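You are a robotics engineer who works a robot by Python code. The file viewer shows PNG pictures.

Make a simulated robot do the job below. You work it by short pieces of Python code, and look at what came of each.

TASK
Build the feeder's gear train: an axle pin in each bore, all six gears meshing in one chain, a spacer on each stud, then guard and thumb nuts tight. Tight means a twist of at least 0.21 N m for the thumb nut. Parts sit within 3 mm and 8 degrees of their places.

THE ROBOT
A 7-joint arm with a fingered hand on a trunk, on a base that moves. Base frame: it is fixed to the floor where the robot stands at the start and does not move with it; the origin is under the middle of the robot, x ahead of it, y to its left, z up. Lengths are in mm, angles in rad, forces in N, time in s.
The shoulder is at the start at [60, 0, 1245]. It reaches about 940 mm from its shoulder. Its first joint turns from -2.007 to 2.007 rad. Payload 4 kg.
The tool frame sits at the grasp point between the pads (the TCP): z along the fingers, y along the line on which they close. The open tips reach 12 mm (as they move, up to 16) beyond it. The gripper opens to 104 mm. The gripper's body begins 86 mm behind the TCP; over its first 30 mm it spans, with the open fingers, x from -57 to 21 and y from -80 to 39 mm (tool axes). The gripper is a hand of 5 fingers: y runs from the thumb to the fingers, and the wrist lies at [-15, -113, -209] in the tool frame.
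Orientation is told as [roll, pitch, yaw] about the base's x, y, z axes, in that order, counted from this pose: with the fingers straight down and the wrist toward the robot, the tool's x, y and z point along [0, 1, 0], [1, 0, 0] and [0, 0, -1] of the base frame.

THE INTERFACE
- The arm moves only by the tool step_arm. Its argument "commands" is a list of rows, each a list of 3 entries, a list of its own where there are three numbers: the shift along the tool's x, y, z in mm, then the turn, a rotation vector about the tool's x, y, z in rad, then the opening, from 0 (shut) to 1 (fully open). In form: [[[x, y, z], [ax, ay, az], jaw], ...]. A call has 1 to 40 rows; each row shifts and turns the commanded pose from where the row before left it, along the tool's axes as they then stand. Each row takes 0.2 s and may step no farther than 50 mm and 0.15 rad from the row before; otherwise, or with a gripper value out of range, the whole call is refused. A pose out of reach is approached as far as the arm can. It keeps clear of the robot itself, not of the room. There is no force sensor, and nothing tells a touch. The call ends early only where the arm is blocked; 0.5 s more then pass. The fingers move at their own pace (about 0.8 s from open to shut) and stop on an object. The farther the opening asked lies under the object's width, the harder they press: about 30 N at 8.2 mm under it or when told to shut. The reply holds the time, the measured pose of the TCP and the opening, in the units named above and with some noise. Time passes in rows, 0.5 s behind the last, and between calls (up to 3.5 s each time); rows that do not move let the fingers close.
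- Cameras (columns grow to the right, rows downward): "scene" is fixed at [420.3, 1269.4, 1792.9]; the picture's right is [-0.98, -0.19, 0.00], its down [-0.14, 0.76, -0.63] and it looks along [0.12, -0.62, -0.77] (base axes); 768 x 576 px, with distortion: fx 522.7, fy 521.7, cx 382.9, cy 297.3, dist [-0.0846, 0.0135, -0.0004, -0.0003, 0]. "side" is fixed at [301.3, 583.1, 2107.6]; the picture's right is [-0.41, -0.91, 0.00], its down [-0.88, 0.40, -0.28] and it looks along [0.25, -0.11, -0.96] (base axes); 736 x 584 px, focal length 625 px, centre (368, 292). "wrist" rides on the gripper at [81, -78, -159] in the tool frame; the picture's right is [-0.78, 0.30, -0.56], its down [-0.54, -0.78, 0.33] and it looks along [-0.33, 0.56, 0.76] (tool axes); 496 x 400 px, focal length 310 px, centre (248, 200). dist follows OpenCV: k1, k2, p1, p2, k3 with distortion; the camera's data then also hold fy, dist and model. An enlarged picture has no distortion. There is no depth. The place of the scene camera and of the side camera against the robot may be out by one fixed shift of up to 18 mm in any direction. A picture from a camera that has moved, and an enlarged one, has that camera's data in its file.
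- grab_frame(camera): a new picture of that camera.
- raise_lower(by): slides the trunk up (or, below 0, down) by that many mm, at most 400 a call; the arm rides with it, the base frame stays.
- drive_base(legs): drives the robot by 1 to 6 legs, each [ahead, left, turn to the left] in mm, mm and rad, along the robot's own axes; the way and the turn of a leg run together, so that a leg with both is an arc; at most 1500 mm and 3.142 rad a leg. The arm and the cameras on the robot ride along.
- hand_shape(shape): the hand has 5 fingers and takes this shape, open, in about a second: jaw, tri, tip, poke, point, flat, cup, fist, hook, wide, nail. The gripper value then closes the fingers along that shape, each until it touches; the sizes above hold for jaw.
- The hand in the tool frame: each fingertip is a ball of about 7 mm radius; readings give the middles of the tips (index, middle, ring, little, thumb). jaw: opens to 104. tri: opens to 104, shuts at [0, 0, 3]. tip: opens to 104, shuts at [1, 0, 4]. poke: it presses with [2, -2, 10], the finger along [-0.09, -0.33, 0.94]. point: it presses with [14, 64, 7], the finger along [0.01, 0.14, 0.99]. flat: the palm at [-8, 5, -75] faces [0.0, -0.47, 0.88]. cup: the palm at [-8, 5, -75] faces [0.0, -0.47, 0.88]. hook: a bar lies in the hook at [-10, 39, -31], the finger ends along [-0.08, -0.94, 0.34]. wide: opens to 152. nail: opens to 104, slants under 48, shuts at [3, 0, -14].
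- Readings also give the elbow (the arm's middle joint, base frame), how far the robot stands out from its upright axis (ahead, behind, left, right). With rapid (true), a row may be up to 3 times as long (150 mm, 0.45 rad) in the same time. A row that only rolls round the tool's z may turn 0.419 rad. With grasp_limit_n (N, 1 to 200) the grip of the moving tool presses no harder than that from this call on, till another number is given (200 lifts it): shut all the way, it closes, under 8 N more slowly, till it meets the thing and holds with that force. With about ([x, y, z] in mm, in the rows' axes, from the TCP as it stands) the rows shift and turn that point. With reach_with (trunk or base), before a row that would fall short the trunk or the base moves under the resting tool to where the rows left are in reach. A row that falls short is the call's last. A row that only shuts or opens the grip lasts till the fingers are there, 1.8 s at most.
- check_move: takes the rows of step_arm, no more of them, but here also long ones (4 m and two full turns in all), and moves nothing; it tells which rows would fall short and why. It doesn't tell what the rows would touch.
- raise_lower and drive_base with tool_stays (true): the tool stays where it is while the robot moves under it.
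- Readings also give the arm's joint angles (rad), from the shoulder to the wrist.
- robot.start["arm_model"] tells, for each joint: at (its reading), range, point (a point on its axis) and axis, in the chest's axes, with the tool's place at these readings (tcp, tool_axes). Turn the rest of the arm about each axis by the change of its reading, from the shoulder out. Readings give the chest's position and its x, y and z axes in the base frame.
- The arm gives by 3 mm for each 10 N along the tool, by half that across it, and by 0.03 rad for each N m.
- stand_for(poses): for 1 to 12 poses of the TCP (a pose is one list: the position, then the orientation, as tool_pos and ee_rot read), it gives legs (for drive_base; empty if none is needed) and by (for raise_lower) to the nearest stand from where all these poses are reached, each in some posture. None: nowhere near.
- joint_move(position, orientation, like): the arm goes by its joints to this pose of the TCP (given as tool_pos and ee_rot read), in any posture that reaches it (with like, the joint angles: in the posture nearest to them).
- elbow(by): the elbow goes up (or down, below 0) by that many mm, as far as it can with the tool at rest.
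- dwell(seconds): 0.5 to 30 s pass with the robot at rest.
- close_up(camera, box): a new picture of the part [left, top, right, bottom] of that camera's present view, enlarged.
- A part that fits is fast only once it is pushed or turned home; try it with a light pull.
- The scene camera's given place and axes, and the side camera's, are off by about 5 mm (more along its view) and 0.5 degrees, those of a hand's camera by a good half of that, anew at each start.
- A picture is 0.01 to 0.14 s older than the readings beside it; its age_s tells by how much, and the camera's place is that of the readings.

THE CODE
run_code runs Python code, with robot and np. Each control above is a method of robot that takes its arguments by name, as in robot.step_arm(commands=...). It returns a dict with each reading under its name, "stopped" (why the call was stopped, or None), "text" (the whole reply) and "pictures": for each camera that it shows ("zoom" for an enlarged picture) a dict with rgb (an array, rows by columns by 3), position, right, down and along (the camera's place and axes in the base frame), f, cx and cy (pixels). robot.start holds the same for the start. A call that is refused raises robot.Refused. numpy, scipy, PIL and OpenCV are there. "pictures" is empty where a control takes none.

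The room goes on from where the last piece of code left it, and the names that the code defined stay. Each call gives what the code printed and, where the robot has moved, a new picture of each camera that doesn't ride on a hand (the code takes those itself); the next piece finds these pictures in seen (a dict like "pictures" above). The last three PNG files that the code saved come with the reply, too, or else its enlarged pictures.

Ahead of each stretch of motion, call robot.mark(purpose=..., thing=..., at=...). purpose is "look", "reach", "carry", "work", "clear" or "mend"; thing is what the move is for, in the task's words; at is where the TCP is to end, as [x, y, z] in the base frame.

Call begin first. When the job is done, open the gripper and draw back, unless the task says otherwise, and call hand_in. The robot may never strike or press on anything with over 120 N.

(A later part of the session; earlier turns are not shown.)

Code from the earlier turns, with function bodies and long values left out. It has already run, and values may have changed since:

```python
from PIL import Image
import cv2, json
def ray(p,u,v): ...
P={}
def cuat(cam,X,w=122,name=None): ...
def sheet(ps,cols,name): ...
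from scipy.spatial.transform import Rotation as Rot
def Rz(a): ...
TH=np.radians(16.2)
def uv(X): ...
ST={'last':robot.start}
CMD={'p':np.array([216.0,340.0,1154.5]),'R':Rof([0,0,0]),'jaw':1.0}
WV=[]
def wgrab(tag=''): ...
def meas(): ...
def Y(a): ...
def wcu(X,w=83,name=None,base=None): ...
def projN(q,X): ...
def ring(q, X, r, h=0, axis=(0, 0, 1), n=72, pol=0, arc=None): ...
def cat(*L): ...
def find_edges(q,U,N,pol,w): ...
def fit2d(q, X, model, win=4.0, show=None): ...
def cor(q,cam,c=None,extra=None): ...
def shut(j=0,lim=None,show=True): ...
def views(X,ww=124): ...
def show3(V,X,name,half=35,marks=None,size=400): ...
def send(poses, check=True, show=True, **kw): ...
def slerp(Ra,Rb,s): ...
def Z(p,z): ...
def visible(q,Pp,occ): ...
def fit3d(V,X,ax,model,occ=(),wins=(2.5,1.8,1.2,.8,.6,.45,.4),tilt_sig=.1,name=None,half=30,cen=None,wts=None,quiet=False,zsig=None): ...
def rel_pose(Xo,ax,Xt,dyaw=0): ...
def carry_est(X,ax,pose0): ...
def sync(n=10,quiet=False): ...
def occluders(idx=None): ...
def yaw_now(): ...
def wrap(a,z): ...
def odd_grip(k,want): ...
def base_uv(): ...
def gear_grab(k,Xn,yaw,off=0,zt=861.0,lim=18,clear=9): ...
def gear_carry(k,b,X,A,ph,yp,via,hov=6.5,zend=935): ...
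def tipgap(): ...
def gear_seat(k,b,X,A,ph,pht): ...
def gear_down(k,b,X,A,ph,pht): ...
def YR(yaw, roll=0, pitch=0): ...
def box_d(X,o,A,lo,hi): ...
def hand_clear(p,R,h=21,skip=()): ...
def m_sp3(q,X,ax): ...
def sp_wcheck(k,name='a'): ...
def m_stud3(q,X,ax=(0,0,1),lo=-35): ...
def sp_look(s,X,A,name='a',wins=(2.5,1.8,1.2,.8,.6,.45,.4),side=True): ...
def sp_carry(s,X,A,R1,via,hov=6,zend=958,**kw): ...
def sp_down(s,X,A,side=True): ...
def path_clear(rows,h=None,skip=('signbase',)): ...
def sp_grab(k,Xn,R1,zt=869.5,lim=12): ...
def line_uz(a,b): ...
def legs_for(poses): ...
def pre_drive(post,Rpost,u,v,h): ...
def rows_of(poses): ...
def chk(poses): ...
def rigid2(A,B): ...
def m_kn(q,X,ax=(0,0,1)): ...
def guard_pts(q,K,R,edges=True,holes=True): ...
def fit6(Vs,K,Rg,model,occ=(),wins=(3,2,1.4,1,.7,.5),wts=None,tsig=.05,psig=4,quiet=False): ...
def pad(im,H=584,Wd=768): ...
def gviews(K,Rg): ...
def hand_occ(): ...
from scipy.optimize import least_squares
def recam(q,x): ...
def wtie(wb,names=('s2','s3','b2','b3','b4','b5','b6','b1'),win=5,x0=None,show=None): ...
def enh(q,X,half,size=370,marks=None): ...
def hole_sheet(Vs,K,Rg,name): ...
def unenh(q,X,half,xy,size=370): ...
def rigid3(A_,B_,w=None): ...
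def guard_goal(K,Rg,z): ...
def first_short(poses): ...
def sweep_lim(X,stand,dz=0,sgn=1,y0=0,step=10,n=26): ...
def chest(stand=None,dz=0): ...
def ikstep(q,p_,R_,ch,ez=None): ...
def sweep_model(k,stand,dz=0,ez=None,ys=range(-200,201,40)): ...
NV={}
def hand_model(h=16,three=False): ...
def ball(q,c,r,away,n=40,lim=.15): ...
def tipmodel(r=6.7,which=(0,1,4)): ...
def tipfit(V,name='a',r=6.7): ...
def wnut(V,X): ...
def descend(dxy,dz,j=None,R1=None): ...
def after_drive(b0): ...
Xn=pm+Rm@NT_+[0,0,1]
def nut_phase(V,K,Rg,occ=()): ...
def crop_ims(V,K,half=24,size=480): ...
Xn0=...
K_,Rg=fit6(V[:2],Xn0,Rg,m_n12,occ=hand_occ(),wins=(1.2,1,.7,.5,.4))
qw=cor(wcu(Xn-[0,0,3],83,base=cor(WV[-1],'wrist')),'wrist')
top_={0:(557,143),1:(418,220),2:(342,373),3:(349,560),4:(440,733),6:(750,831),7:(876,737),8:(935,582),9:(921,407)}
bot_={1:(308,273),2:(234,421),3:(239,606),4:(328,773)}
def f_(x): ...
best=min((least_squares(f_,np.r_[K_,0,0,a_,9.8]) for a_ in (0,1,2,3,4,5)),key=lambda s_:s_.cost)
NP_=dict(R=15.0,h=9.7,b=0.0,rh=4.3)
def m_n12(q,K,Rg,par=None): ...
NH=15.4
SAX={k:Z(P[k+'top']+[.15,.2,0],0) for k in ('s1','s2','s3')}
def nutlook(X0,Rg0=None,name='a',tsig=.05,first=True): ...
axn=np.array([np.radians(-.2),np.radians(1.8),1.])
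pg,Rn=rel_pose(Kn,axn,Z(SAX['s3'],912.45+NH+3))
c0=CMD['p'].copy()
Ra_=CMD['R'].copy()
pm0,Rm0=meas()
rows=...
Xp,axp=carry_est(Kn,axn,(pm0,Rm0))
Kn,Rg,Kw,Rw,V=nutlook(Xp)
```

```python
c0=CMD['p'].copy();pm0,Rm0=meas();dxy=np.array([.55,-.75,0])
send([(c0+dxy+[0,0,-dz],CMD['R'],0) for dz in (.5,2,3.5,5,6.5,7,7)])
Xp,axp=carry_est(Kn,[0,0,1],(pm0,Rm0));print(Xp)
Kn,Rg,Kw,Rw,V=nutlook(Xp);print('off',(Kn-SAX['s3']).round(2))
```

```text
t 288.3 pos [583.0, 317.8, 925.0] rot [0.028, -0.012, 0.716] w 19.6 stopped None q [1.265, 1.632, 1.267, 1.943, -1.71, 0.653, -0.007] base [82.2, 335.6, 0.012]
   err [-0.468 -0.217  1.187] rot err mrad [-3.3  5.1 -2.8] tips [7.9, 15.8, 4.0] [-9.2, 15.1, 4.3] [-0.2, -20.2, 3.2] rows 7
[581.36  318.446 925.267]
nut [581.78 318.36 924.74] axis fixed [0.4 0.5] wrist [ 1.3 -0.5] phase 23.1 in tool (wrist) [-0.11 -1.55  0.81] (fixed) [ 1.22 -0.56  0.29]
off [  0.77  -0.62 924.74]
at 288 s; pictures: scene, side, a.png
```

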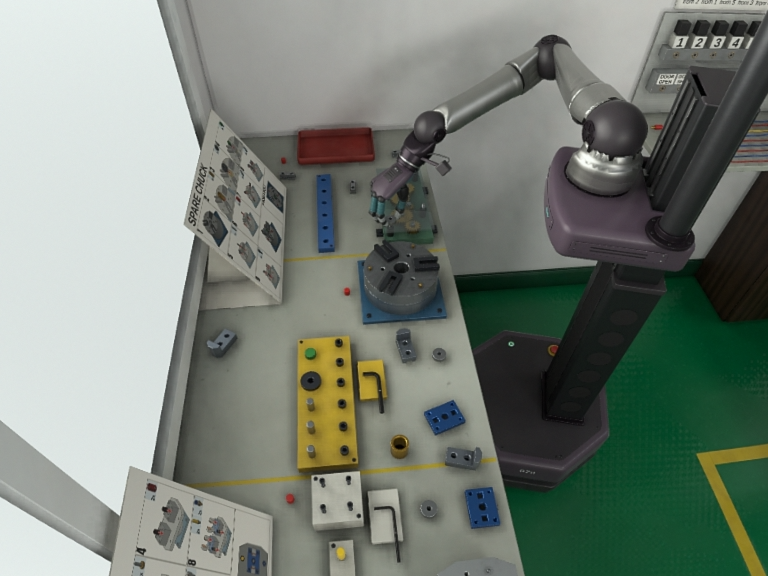

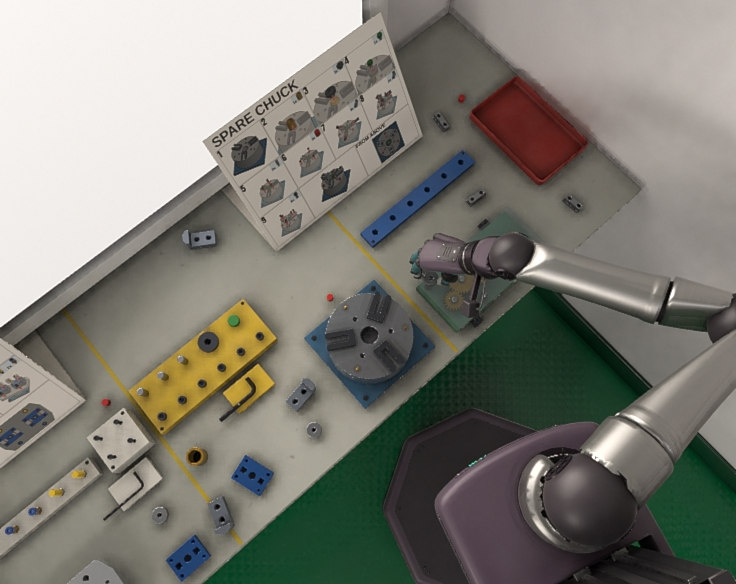

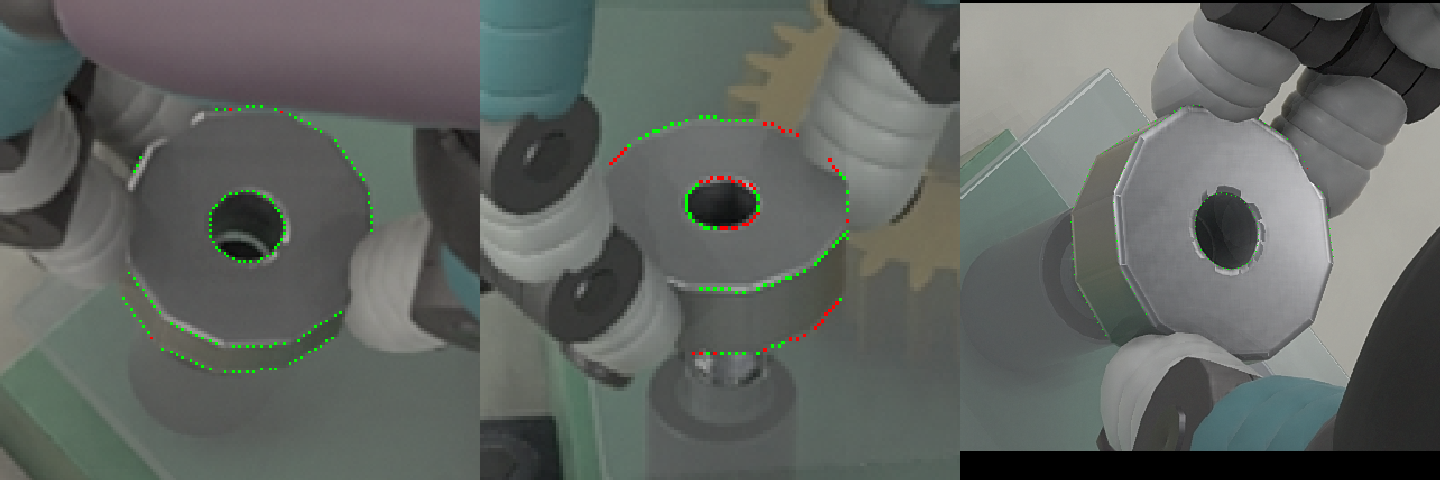

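```python
c0=CMD['p'].copy();pm0,Rm0=meas();dxy=np.array([-.4,.3,0])
send([(c0+dxy+[0,0,-dz],CMD['R'],0) for dz in (1.3,2.6,3.9,5,5)])
Xp,axp=carry_est(Kn,[0,0,1],(pm0,Rm0));print(Xp)
Kn,Rg,Kw,Rw,V=nutlook(Xp);print('off',(Kn-SAX['s3']).round(2));show3(V,Kn-[0,0,10],'b',half=30,size=500)
```

```text
t 289.9 pos [583.8, 318.0, 922.5] rot [0.026, -0.014, 0.717] w 18.8 stopped None q [1.265, 1.635, 1.258, 1.941, -1.721, 0.646, -0.002] base [82.2, 335.6, 0.012]
   err [ 0.732 -0.317  3.687] rot err mrad [-3.4  2.3 -1.8] tips [9.0, 16.7, 4.0] [-9.1, 13.8, 2.9] [-0.2, -20.2, 3.2] rows 5
[582.58  318.56  922.238]
nut [580.91 318.81 921.85] axis fixed [-1.3  1.4] wrist [-0.3  0.2] phase 23.0 in tool (wrist) [ 2.21 -2.06  1.78] (fixed) [ 2.49 -1.66  0.7 ]
off [ -0.1   -0.17 921.85]
at 290 s; pictures: scene, side, a.png, b.png
```

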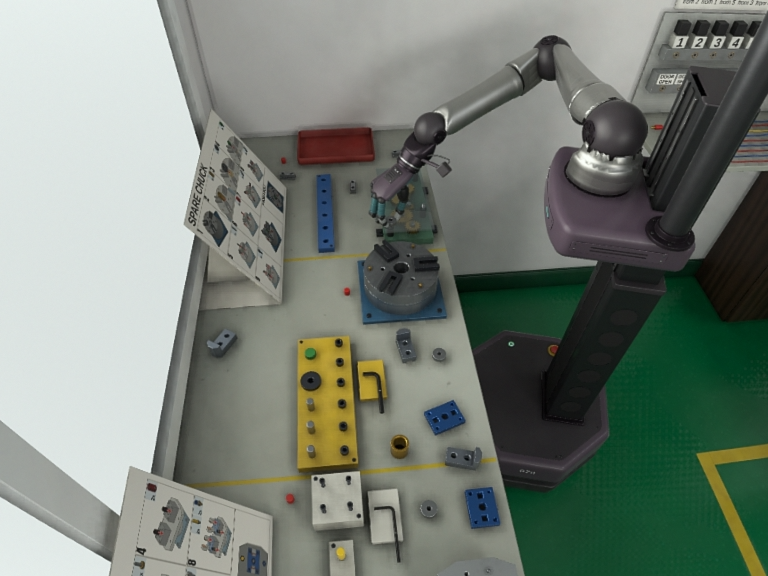

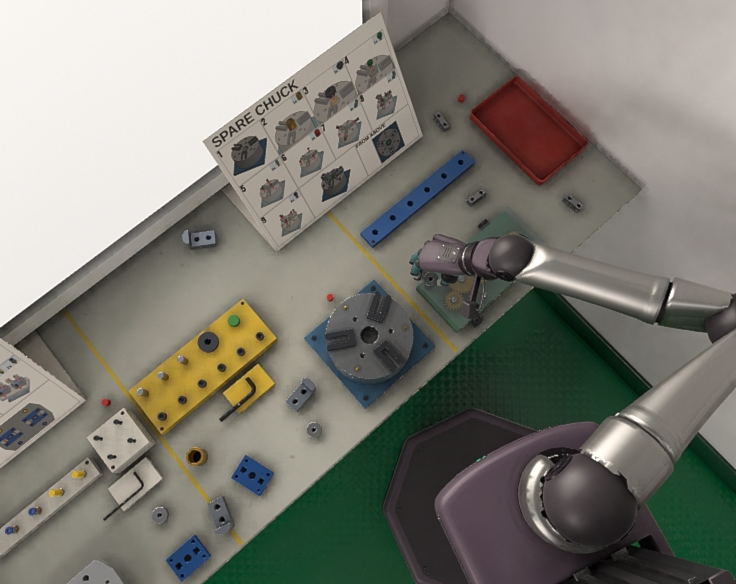

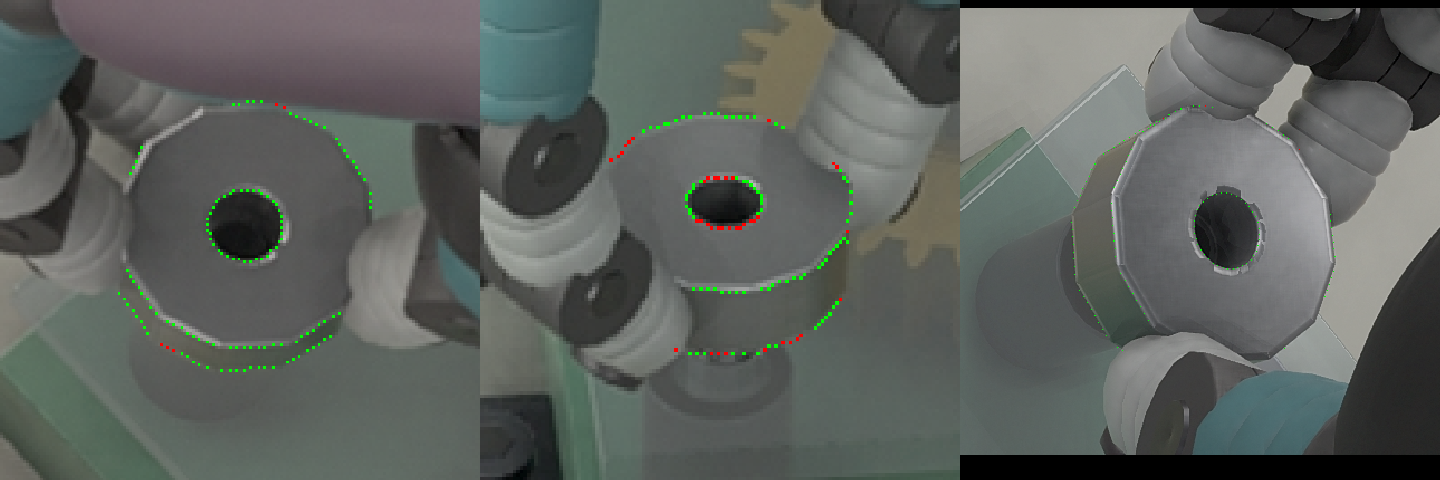

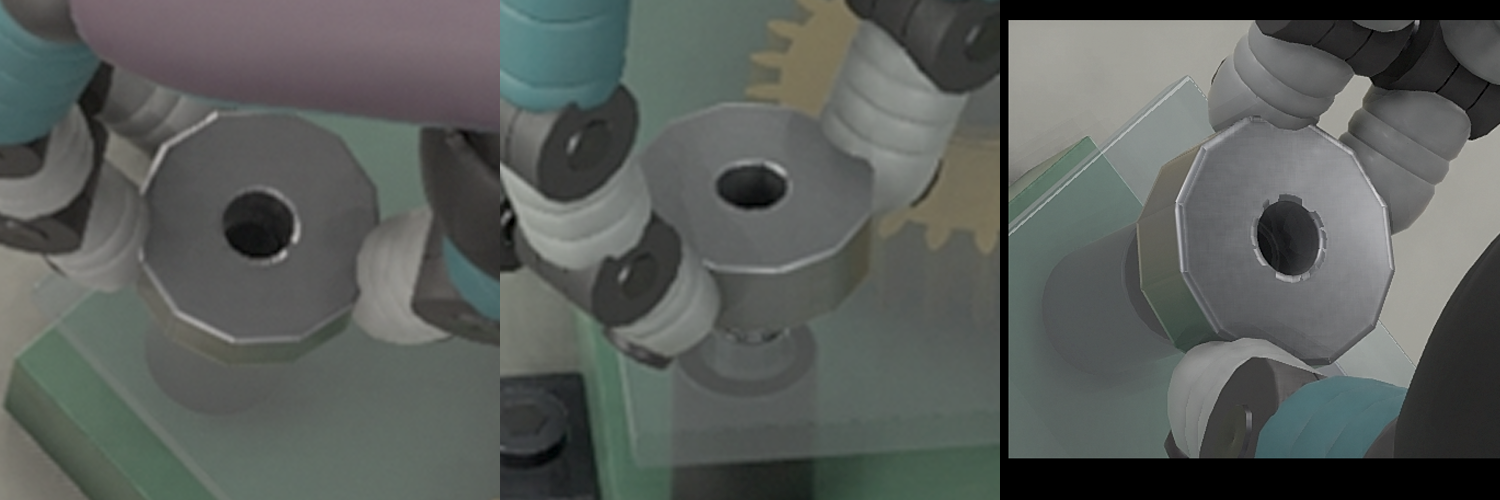

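```python
NT_=np.array([0.9,-1.1,0.])
def ramp(total,vmax,v0=.04,acc=.05):
    for n in range(1,200):
        i=np.arange(n);st=np.minimum(vmax,np.minimum(v0+acc*i,v0+acc*(n-1-i)))
        if st.sum()>=abs(total):break
    return np.cumsum(st)*total/st.sum()
def spin_rows(ang,dz,vmax=.148,j=0,frm=None):
    c0,Ra,_=frm or (CMD['p'],CMD['R'],0);A_=c0+Ra@NT_
    return [(A_+Rz(a_)@(c0-A_)+[0,0,dz*a_/ang],Rz(a_)@Ra,j) for a_ in ramp(ang,vmax)]
def jl():
    r=ST['last'];print('   elbow',uv(np.array(r['elbow'])).round(),'allow',r["joints allow a turn about the tool's z of"],'yaw',round(yaw_now(),1))
robot.mark(purpose='work',thing='thumb nut',at=Z(SAX['s3'],918).tolist())
rows=spin_rows(np.radians(-135),0.0);print(len(rows),path_clear(rows,21))
send(rows);jl()
V=views(Kn-[0,0,6],100);show3(V,Kn-[0,0,6],'a',half=32,size=500,marks=lambda q:np.vstack([ring(q,Kn,15,0,n=48)[0],ring(q,Kn,4.3,0,n=16)[0]]))
```

```text
19 (42, 'chuck')
t 294.0 pos [579.4, 318.1, 920.9] rot [0.021, -0.015, -1.632] w 18.8 stopped None q [0.635, 1.606, 1.253, 1.754, -1.913, 1.88, 2.789] base [82.2, 335.7, 0.012]
   err [-1.277  0.868  2.087] rot err mrad [3.4 5.9 5.3] tips [7.7, 15.5, 4.1] [-9.1, 13.8, 2.9] [-0.2, -20.2, 3.2] rows 19
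   elbow [ 450.    7. 1235.] allow [0.349, -6.283] yaw -109.7
at 294 s; pictures: scene, side, a.png
```

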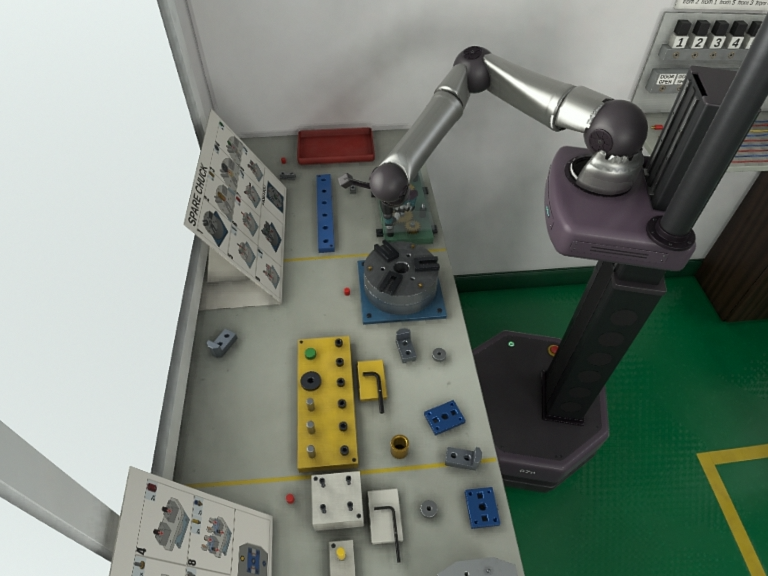

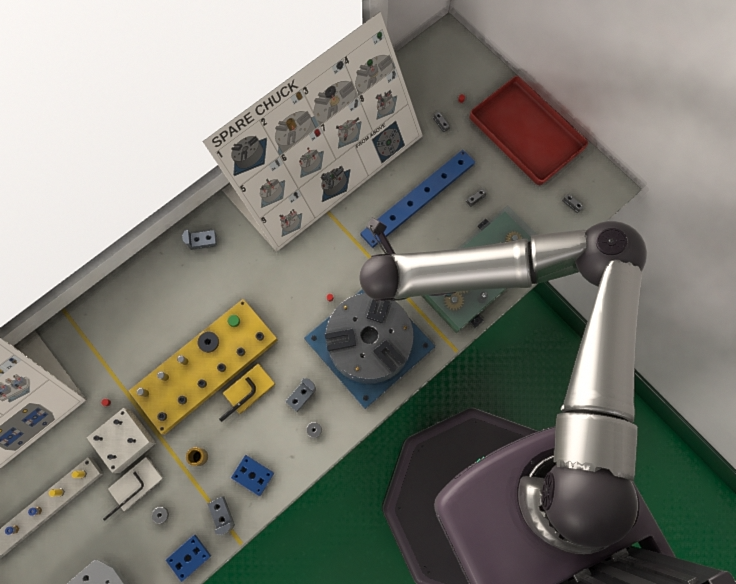

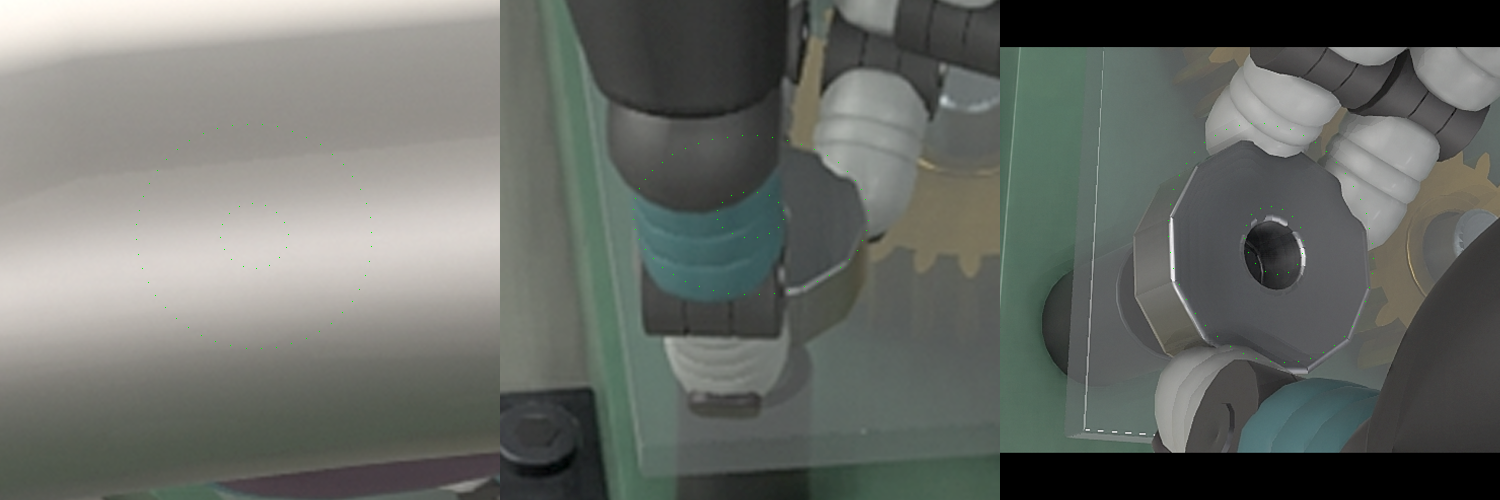

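```python
def nutz(q,k,z0,ph0=0,occ=None):
    occ=hand_occ() if occ is None else occ;best=[]
    for z_ in np.arange(z0-2,z0+2.01,.25):
        for ph_ in np.radians(np.arange(0,30,3.)):
            K=Z(P[k+'top'],z_);Pp,N,pol=m_n12(q,K,Rz(ph_));m=visible(q,Pp,occ);sc=q['f']/((K-q['position'])@q['along'])
            if m.sum()<8: continue
            d,wt=find_edges(q,projN(q,Pp[m]),N[m],pol[m],.6*sc);best.append((np.sum(wt*np.exp(-(d/sc/.2)**2))/m.sum(),z_,np.degrees(ph_),m.sum()))
    return np.round(max(best),2) if best else None
print('z after first sweep',nutz(V[1],'s3',921.3))
def roll_rows(ang,vmax,j,frm=None,v0=.08,acc=.1):
    c0,Ra,_=frm or (CMD['p'],CMD['R'],0)
    return [(c0.copy(),Ra@Rz(-a_),j) for a_ in ramp(ang,vmax,v0,acc)]
def cyaw(R=None):
    R=CMD['R'] if R is None else R;return np.degrees(np.arctan2(R[1,1],R[0,1])-TH)
AXC=np.array([581.3,318.6,0]);JO=45/104
y0=cyaw();print(y0)
pre=[(CMD['p']+[0,0,1.],CMD['R'],JO*.8),(Z(AXC,920.6),Y(y0+2),JO)]
rows=pre+roll_rows(np.radians(155-y0-2),.41,JO,frm=pre[-1]);print(len(rows),chk(rows))
send(rows);jl()
V=views(Kn-[0,0,6],100);show3(V,Kn-[0,0,6],'a',half=32,size=500,marks=lambda q:np.vstack([ring(q,Kn,15,0,n=48)[0],ring(q,Kn,4.3,0,n=16)[0]]))
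print(nutz(V[1],'s3',921.3))
```

```text
z after first sweep [  0.49 921.05   6.    51.  ]
-110.01562746632895
17 every row is in reach
t 299.4 pos [582.8, 320.1, 920.9] rot [-0.003, -0.002, 2.99] w 45.4 stopped None q [-0.269, 1.218, -0.536, 1.278, -2.606, -1.461, -0.216] base [82.2, 335.6, 0.012]
   err [1.5 1.5 0.3] rot err mrad [3.3 1.5 2. ] tips [9.1, 28.7, 3.8] [-8.3, 29.8, 3.2] [0.0, -30.4, 3.5] rows 17
   elbow [ 560.  280. 1366.] allow [6.283, -2.967] yaw 155.1
[  0.36 920.8    6.    98.  ]
at 299 s; pictures: scene, side, a.png
```

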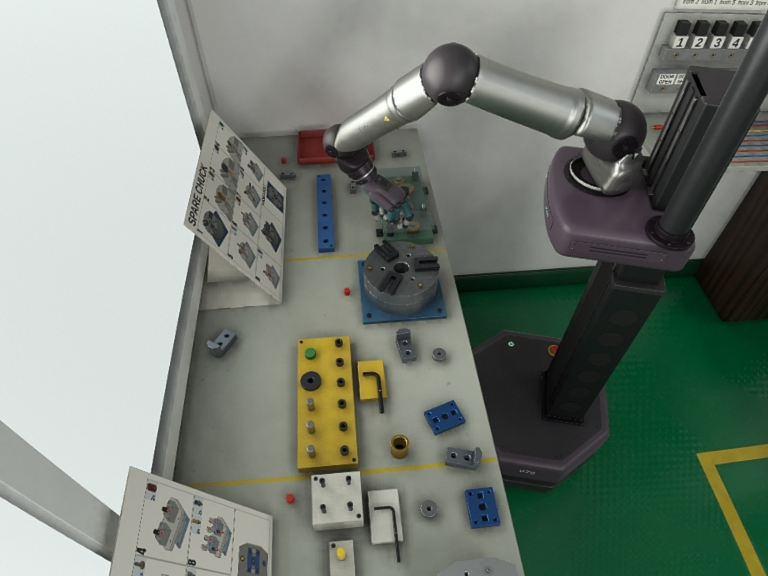

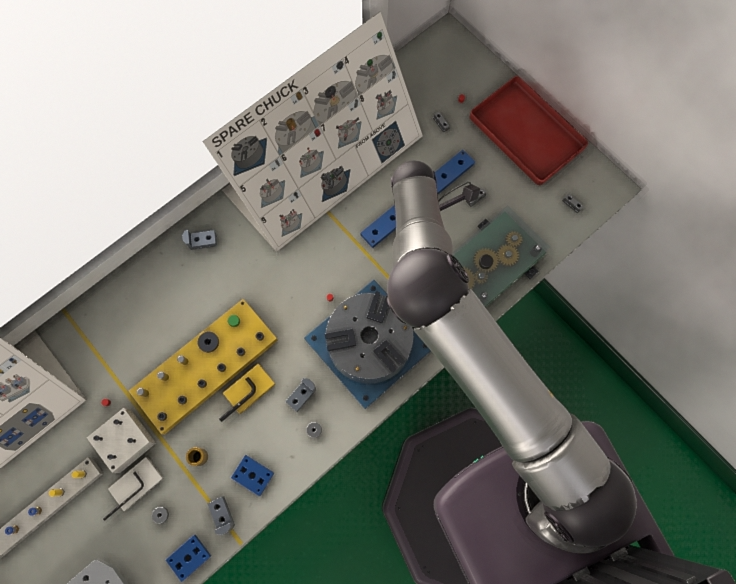

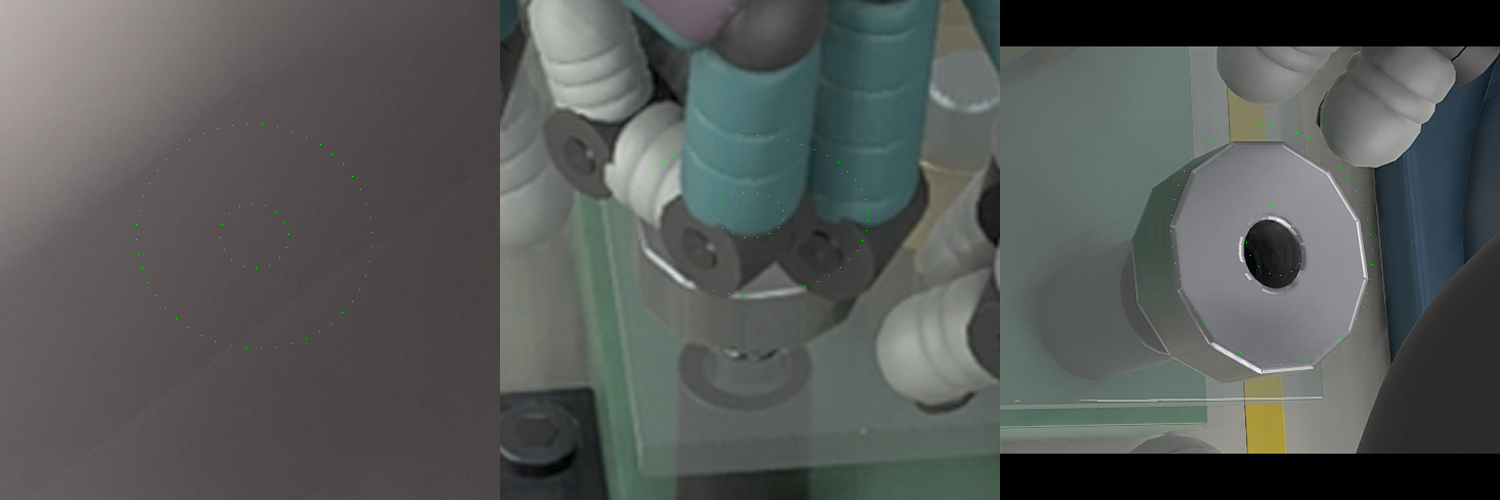

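```python
def wn(k,z,name=None,quiet=False,V=None):
    K=Z(P[k+'top'],z);wgrab();q=cor(wcu(K-[0,0,4],90,base=cor(WV[-1],'wrist')),'wrist');occ=occluders()
    c_,_,fr,_=fit2d(q,K,lambda q,X:cat(ring(q,X,4.3,0,n=40,pol=1),ring(q,X,14.8,0,n=40,arc='far')),5);o,d=ray(q,*c_);Xw=o+d*((K-o)@d)
    Rg=nut_phase([q],Xw,np.eye(3),occ);Kw,Rw=fit6([q],Xw,Rg,m_n12,occ=occ,wins=(1,.7,.5,.3,.2),psig=3,tsig=.01,quiet=True)
    pm,Rm=meas();o,d=ray(q,*projN(q,Kw));Xz=o+d*(z-o[2])/d[2];ph_=np.degrees(np.arctan2(Rw[1,0],Rw[0,0]))%30
    if name: sheet(crop_ims([q],Kw-[0,0,5],32,600),1,name)
    if not quiet: print('   nut in tool: free depth',(Rm.T@(Kw-pm)).round(2),'at z',(Rm.T@(Xz-pm)).round(2),'phase',round(ph_,1))
    return Kw,Xz,ph_
wn('s3',920.9,'a');sync()
print(CMD['p'],cyaw())
for tot in (270,330,360,400): print(tot,chk(roll_rows(np.radians(-tot),.25,0)))
print(ST['last']['text'])
```

```text
nut in tool: free depth [-0.11  1.37  2.19] at z [ 0.99  0.32 -0.  ] phase 5.2
   sync drift [ 0.53  1.   -0.05] [2.4 2.1 0.2] meas-cmd [0.97 0.5  0.35]
[581.832 319.599 920.552] 155.0035175750252
270 every row is in reach
330 every row is in reach
360 every row is in reach
400 would fall short: row 29, 30 (row 29: joint 6, 7 at its end (1 is at the shoulder); short by 2.0 mm and 0.052 rad; another posture of the arm reaches the last pose; with reach_with the robot looks for a place from which the rows are in reach)
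clock: 299.4
tool_pos: [582.8, 320.1, 920.9]
ee_rot: [-0.003, -0.002, 2.99]
gripper_width: 45.4
shape: tri
fingertips: [[9.1, 28.7, 3.8], [-8.3, 29.8, 3.2], [-24.5, -6.4, -54.5], [-36.4, -8.7, -61.5], [0.0, -30.4, 3.5]]
joint angles: [-0.269, 1.218, -0.536, 1.278, -2.606, -1.461, -0.216]
elbow: [459.5, 424.9, 1365.6]
joints allow a turn about the tool's z of: [6.283, -2.967]
trunk travel left (down, up): [-825.0, 165.0]
robot x, y, heading: [82.2, 335.6, 0.012]
stands out: [676.0, 276.0, 276.0, 276.0]
chest position: [87.4, 334.5, 1246.6]
chest axes: [[0.9999, 0.0123, -0.002], [-0.0123, 0.9999, -0.0009], [0.002, 0.0009, 1.0]]
at 299 s; pictures: scene, side, a.png
```

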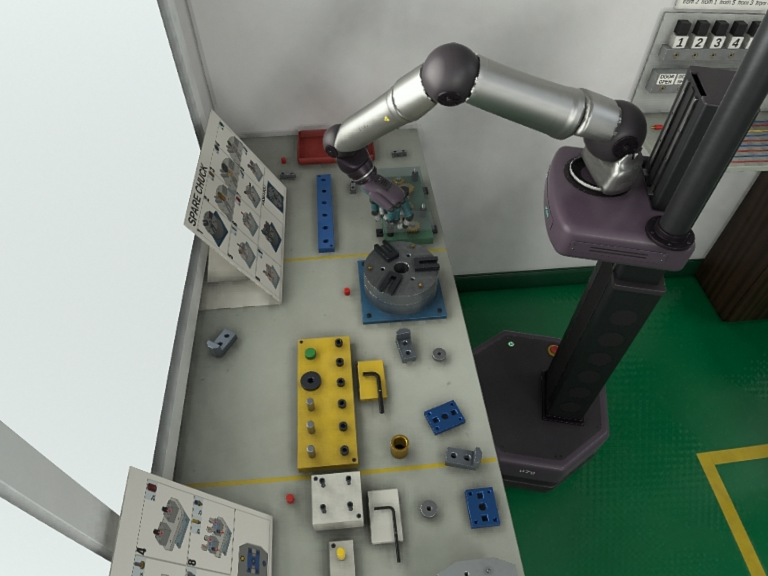

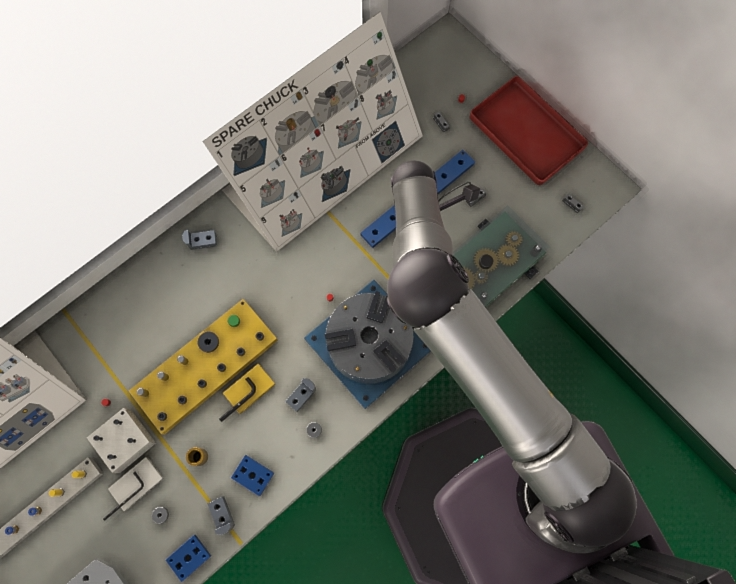

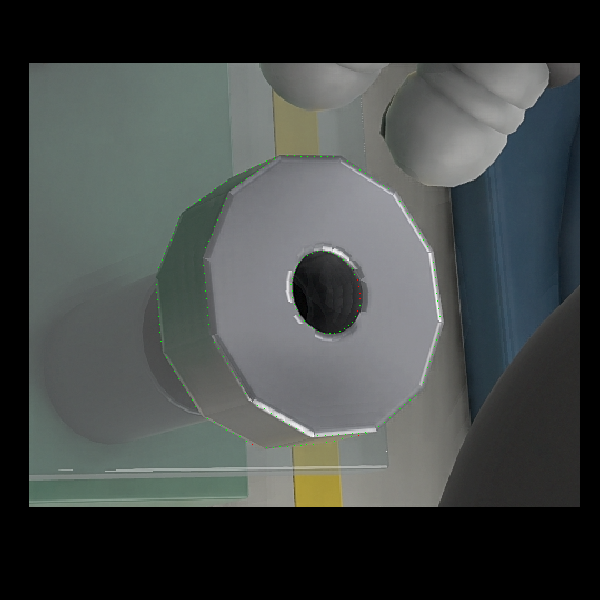

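```python
AXC=np.array([581.5,318.6,0])
send([(Z(AXC,920.0),Y(155),.33)],show=False);shut(0,25)
_,_,ph0=wn('s3',920.9)
rows=roll_rows(np.radians(-270),.22,0,v0=.05,acc=.06);print(len(rows))
send(rows);jl()
_,_,ph1=wn('s3',920,'b')
V=views(Z(P['s3top'],914),100);show3(V,Z(P['s3top'],914),'a',half=32,size=500);print(nutz(V[1],'s3',919.5))
```

```text
t 301.6 pos [581.8, 318.6, 919.9] rot [-0.004, -0.003, 2.987] w 19.1 stopped None q [-0.284, 1.229, -0.567, 1.279, -2.58, -1.47, -0.234] base [82.2, 335.6, 0.012]
   tips [10.0, 16.4, 4.4] [-10.1, 16.6, 3.7] [0.8, -19.0, 2.0]
   nut in tool: free depth [-1.29 -0.49 -0.6 ] at z [-1.08 -0.68 -1.  ] phase 5.2
25
t 307.0 pos [581.9, 318.6, 918.1] rot [0.003, -0.004, -1.721] w 17.0 stopped None q [-0.904, 1.326, -0.972, 1.7, 0.536, 0.803, 1.627] base [82.3, 335.6, 0.012]
   err [ 0.4  0.  -1.9] rot err mrad [-4.4 -2.4  3.4] tips [8.2, 14.3, 3.8] [-8.2, 17.0, 4.7] [-1.2, -19.0, 2.6] rows 25
   elbow [ 507.  482. 1330.] allow [2.094, -6.283] yaw -114.8
   nut in tool: free depth [-1.5  -2.46 -1.37] at z [-1.21 -2.72 -1.91] phase 15.2
[  0.45 920.    21.    71.  ]
at 307 s; pictures: scene, side, b.png, a.png
```

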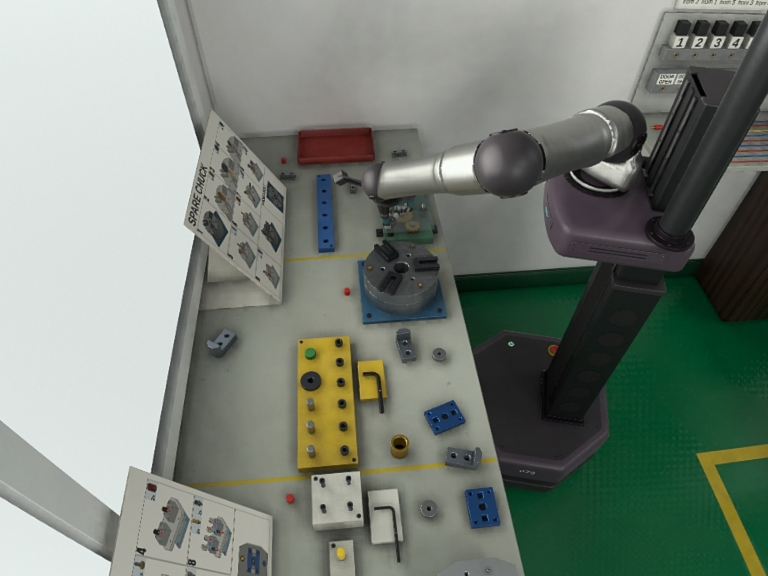

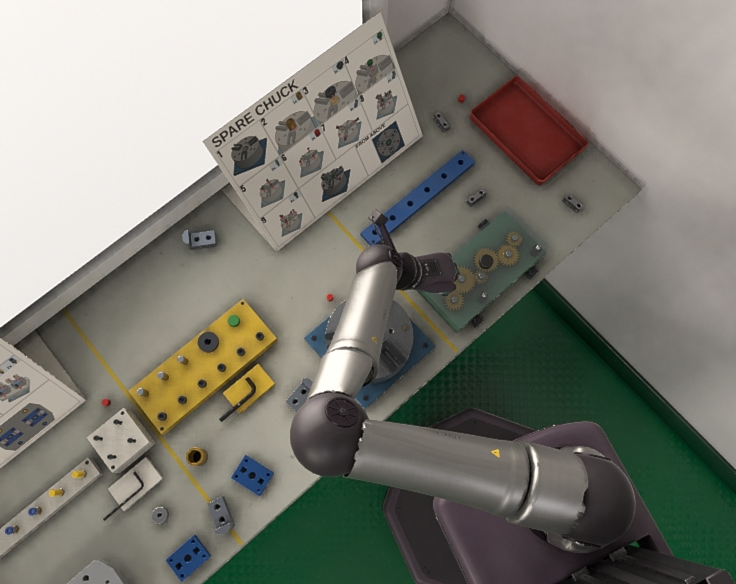

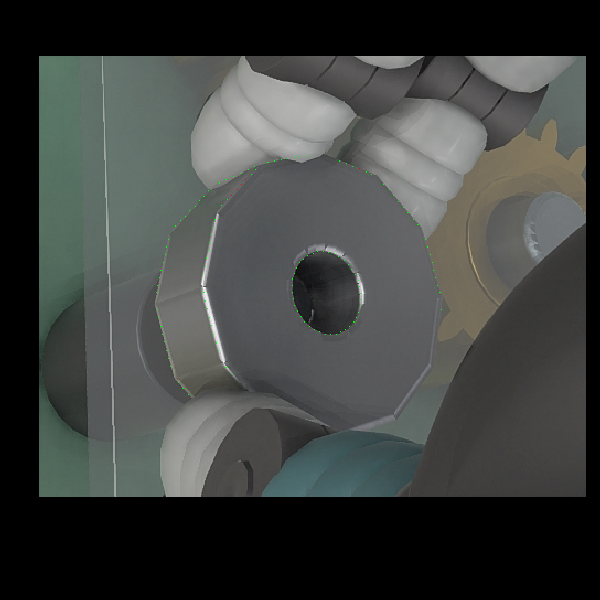

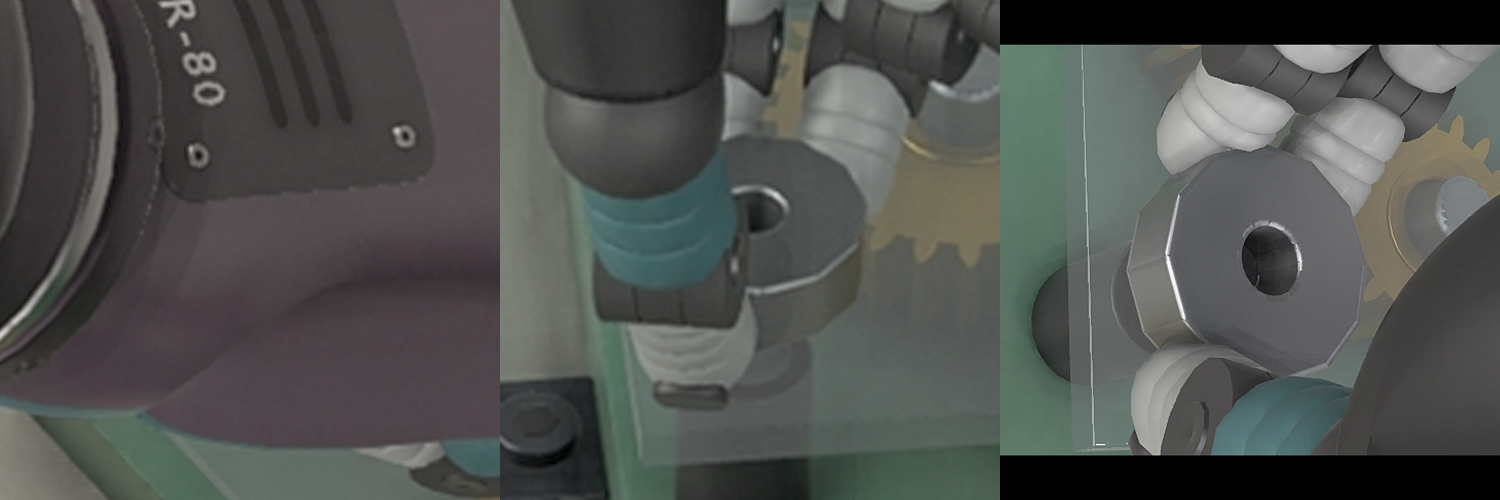

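```python
def wind_back(axc,z,y1,jo=JO):
    y0=cyaw();d_=(y1-y0)%360
    pre=[(CMD['p'].copy(),CMD['R'],jo*.8),(Z(axc,z),Y(y0+2),jo)]
    return pre+roll_rows(np.radians(d_-2),.41,jo,frm=pre[-1])
sync()
rows=wind_back(AXC,919.3,155);send(rows);jl();sync()
Kw,Xz,ph0=wn('s3',920.0)
q=cor(cuat('scene',Z(P['s3top'],914),128),'scene');print(nutz(q,'s3',920))
```

```text
sync drift [ 0.29 -0.06  0.16] [-0.4  0.2  2.7] meas-cmd [ 0.11  0.06 -2.06]
t 311.6 pos [581.3, 319.2, 919.5] rot [-0.002, -0.001, 2.986] w 44.4 stopped None q [-0.316, 1.248, -0.627, 1.278, -2.529, -1.491, -0.262] base [82.2, 335.6, 0.012]
   err [-0.2  0.6  0.2] rot err mrad [ 2.1  0.7 -2. ] tips [7.8, 29.1, 3.8] [-9.1, 29.6, 4.5] [1.1, -30.5, 3.2] rows 17
   elbow [ 564.  296. 1355.] allow [6.283, -2.967] yaw 154.9
   sync drift [-0.21 -0.08 -0.08] [1.1 3.2 3.6] meas-cmd [0.01 0.68 0.28]
   nut in tool: free depth [-1.14 -0.17  1.78] at z [ 0.03 -1.28 -0.5 ] phase 15.3
[  0.38 920.    15.   100.  ]
at 312 s; pictures: scene, side, 1406_zoom.png, 1407_zoom.png
```

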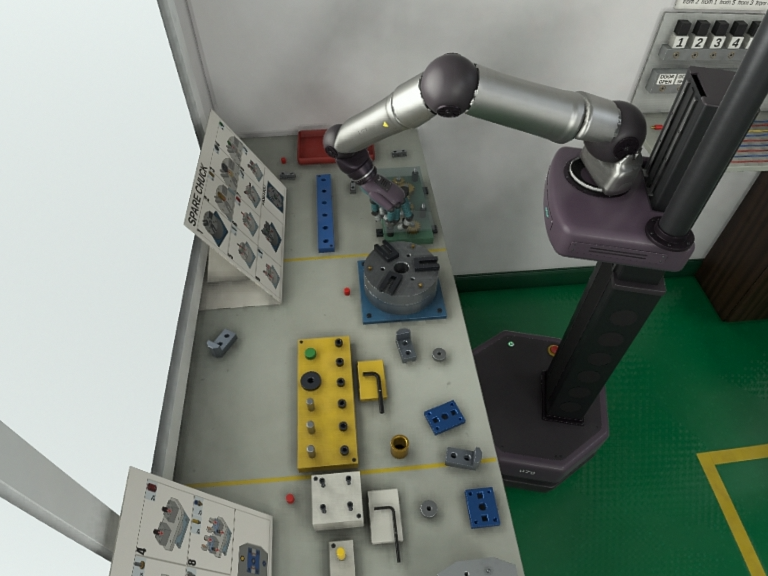

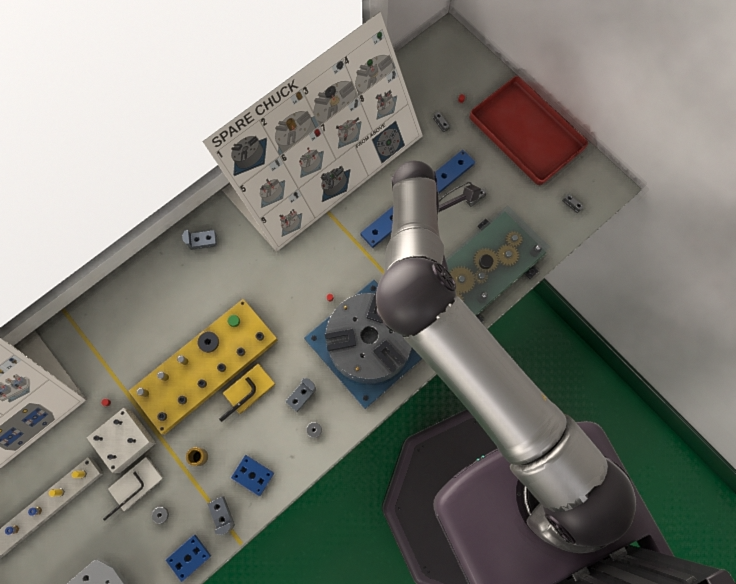

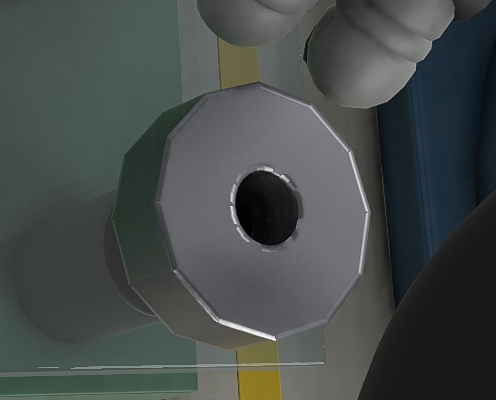

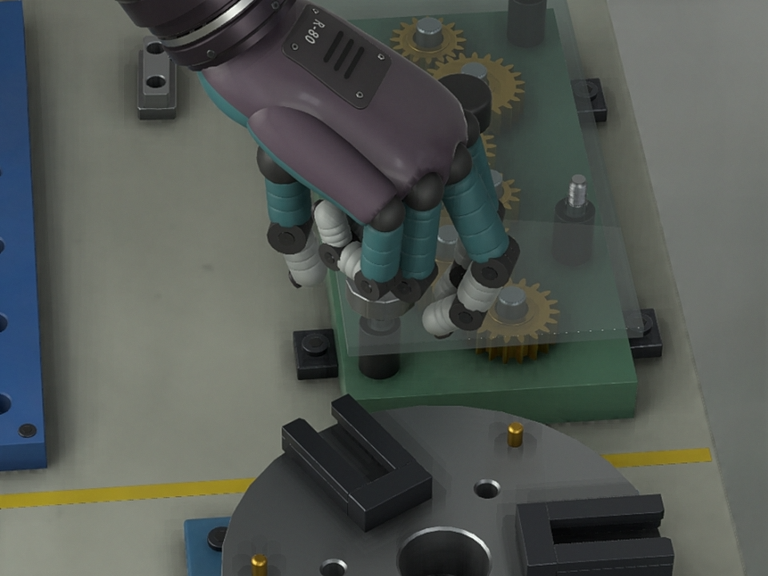

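```python
def sweep(k,z,deg=270,lim=25,vmax=.24):
    shut(0,lim,show=False);t0_=ST['last']['fingertips'];_,_,a_=wn(k,z,quiet=True);ya=yaw_now()
    send(roll_rows(np.radians(-deg),vmax,0,v0=.05,acc=.06));_,_,b_=wn(k,z-deg/360*1.25,'b')
    dy=(yaw_now()-ya);print('   tips at grip',t0_[0],t0_[1],t0_[4],'phase',round(a_,1),'->',round(b_,1),'lag mod 30',round((b_-a_-dy+15)%30-15,1));sync(quiet=True)
def nz(k,z,name='a'):
    X_=Z(P[k+'top'],z-6);q=cor(cuat('scene',X_,128),'scene');r_=nutz(q,k,z);print('   nut z',r_)
    if name: sheet([enh(q,X_,32,500),enh(q,X_,32,500,marks=m_n12(q,Z(P[k+'top'],r_[1]),Rz(np.radians(r_[2])))[0][::2])],2,name)
    return r_
sweep('s3',920.0)
send(wind_back(AXC,918.5,155));sync(quiet=True);wn('s3',919.1);nz('s3',919.1)
```

```text
t 318.5 pos [582.2, 319.8, 917.8] rot [-0.001, 0.001, -1.724] w 18.2 stopped None q [-0.88, 1.306, -0.941, 1.693, 0.49, 0.794, 1.656] base [82.3, 335.6, 0.012]
   err [ 0.905  1.284 -1.424] rot err mrad [ 0.  -2.4 -3.2] tips [9.4, 14.5, 2.9] [-10.7, 17.4, 4.4] [-0.9, -18.7, 2.4] rows 23
   nut in tool: free depth [-1.78  0.58 -1.08] at z [-1.69  0.5  -1.26] phase 19.9
   tips at grip [10.3, 15.5, 3.7] [-8.6, 18.6, 4.0] [1.2, -18.4, 2.9] phase 15.2 -> 19.9 lag mod 30 4.4
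t 323.1 pos [580.9, 319.2, 920.1] rot [-0.001, 0.001, 2.987] w 45.6 stopped None q [-0.305, 1.239, -0.604, 1.285, -2.546, -1.475, -0.25] base [82.2, 335.6, 0.012]
   err [-0.6  0.6  1.6] rot err mrad [ 0.8 -1.1 -1. ] tips [9.0, 29.0, 4.0] [-8.8, 29.8, 3.7] [0.1, -30.4, 3.0] rows 17
   nut in tool: free depth [-1.59 -0.83  3.31] at z [-0.42 -1.92  1.  ] phase 17.7
   nut z [  0.35 919.1   15.   111.  ]
at 323 s; pictures: scene, side, b.png, a.png
```

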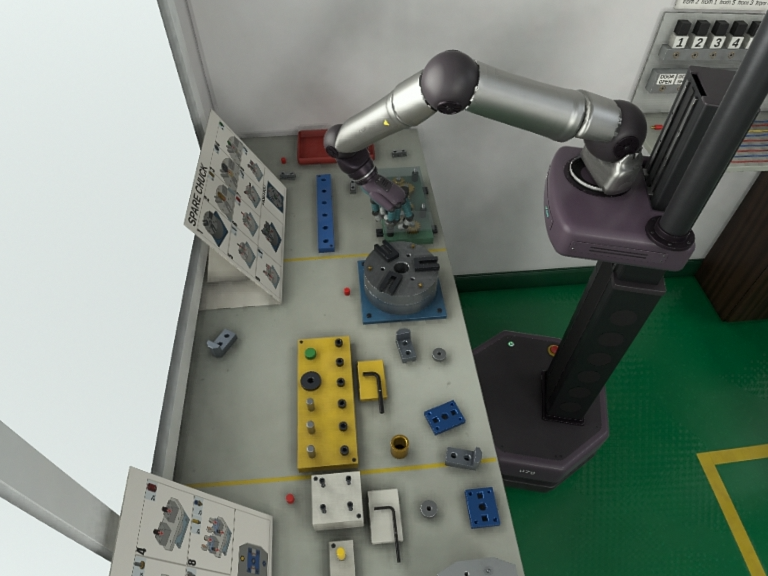

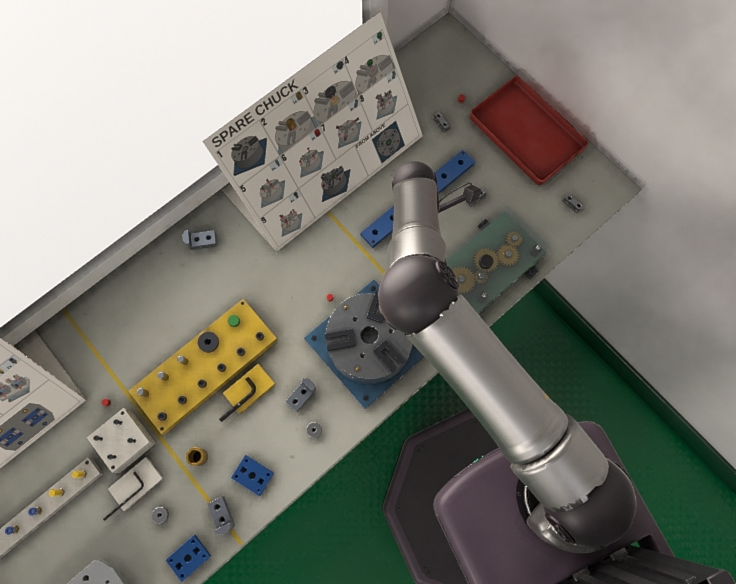

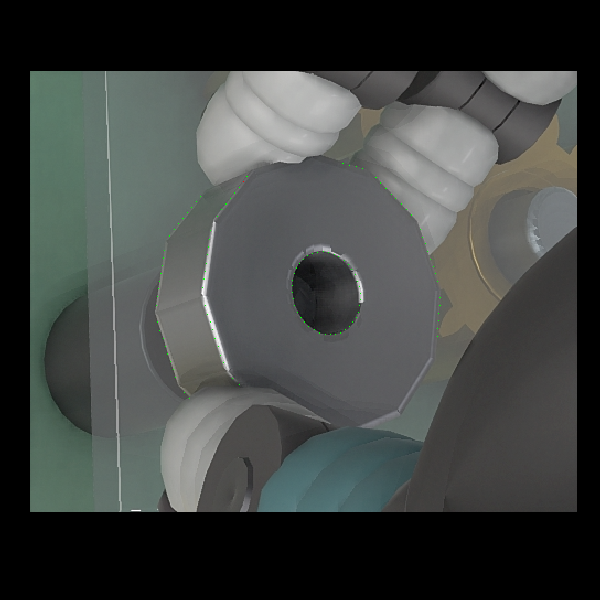

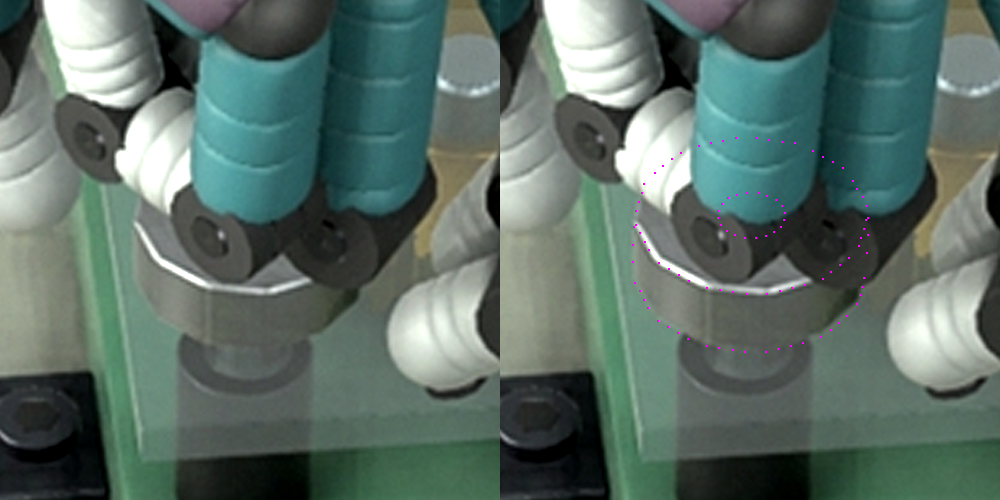

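```python
send([(Z(AXC,917.8),Y(155),.33)],show=False)
sweep('s3',919.1)
send(wind_back(AXC,917.3,155));sync(quiet=True);wn('s3',918.2);nz('s3',918.2)
```

```text
t 330.5 pos [580.6, 321.0, 916.8] rot [0.002, -0.001, -1.733] w 18.4 stopped None q [-0.901, 1.332, -0.965, 1.696, 0.539, 0.808, 1.637] base [82.2, 335.6, 0.012]
   err [-0.9  2.4 -1. ] rot err mrad [-1.3 -1.8 -8.6] tips [9.4, 15.6, 3.3] [-8.6, 15.7, 4.5] [0.2, -17.9, 2.3] rows 23
   nut in tool: free depth [-0.16  0.36 -0.56] at z [ 0.24 -0.02 -1.36] phase 25.0
   tips at grip [8.5, 17.0, 4.0] [-8.9, 18.1, 4.2] [0.2, -17.9, 2.3] phase 17.7 -> 25.0 lag mod 30 7.6
t 335.0 pos [580.0, 319.8, 916.1] rot [-0.003, 0.001, 2.983] w 44.8 stopped None q [-0.297, 1.236, -0.586, 1.286, -2.555, -1.466, -0.243] base [82.2, 335.6, 0.012]
   err [-1.5  1.2 -1.2] rot err mrad [ 2.8 -1.5 -5. ] tips [9.2, 29.0, 4.4] [-8.4, 29.3, 3.6] [-0.3, -30.9, 3.0] rows 17
   nut in tool: free depth [-1.13 -0.23 -1.26] at z [-0.7  -0.63 -2.1 ] phase 25.1
   nut z [  0.38 918.2   24.    85.  ]
at 335 s; pictures: scene, side, b.png, a.png
```

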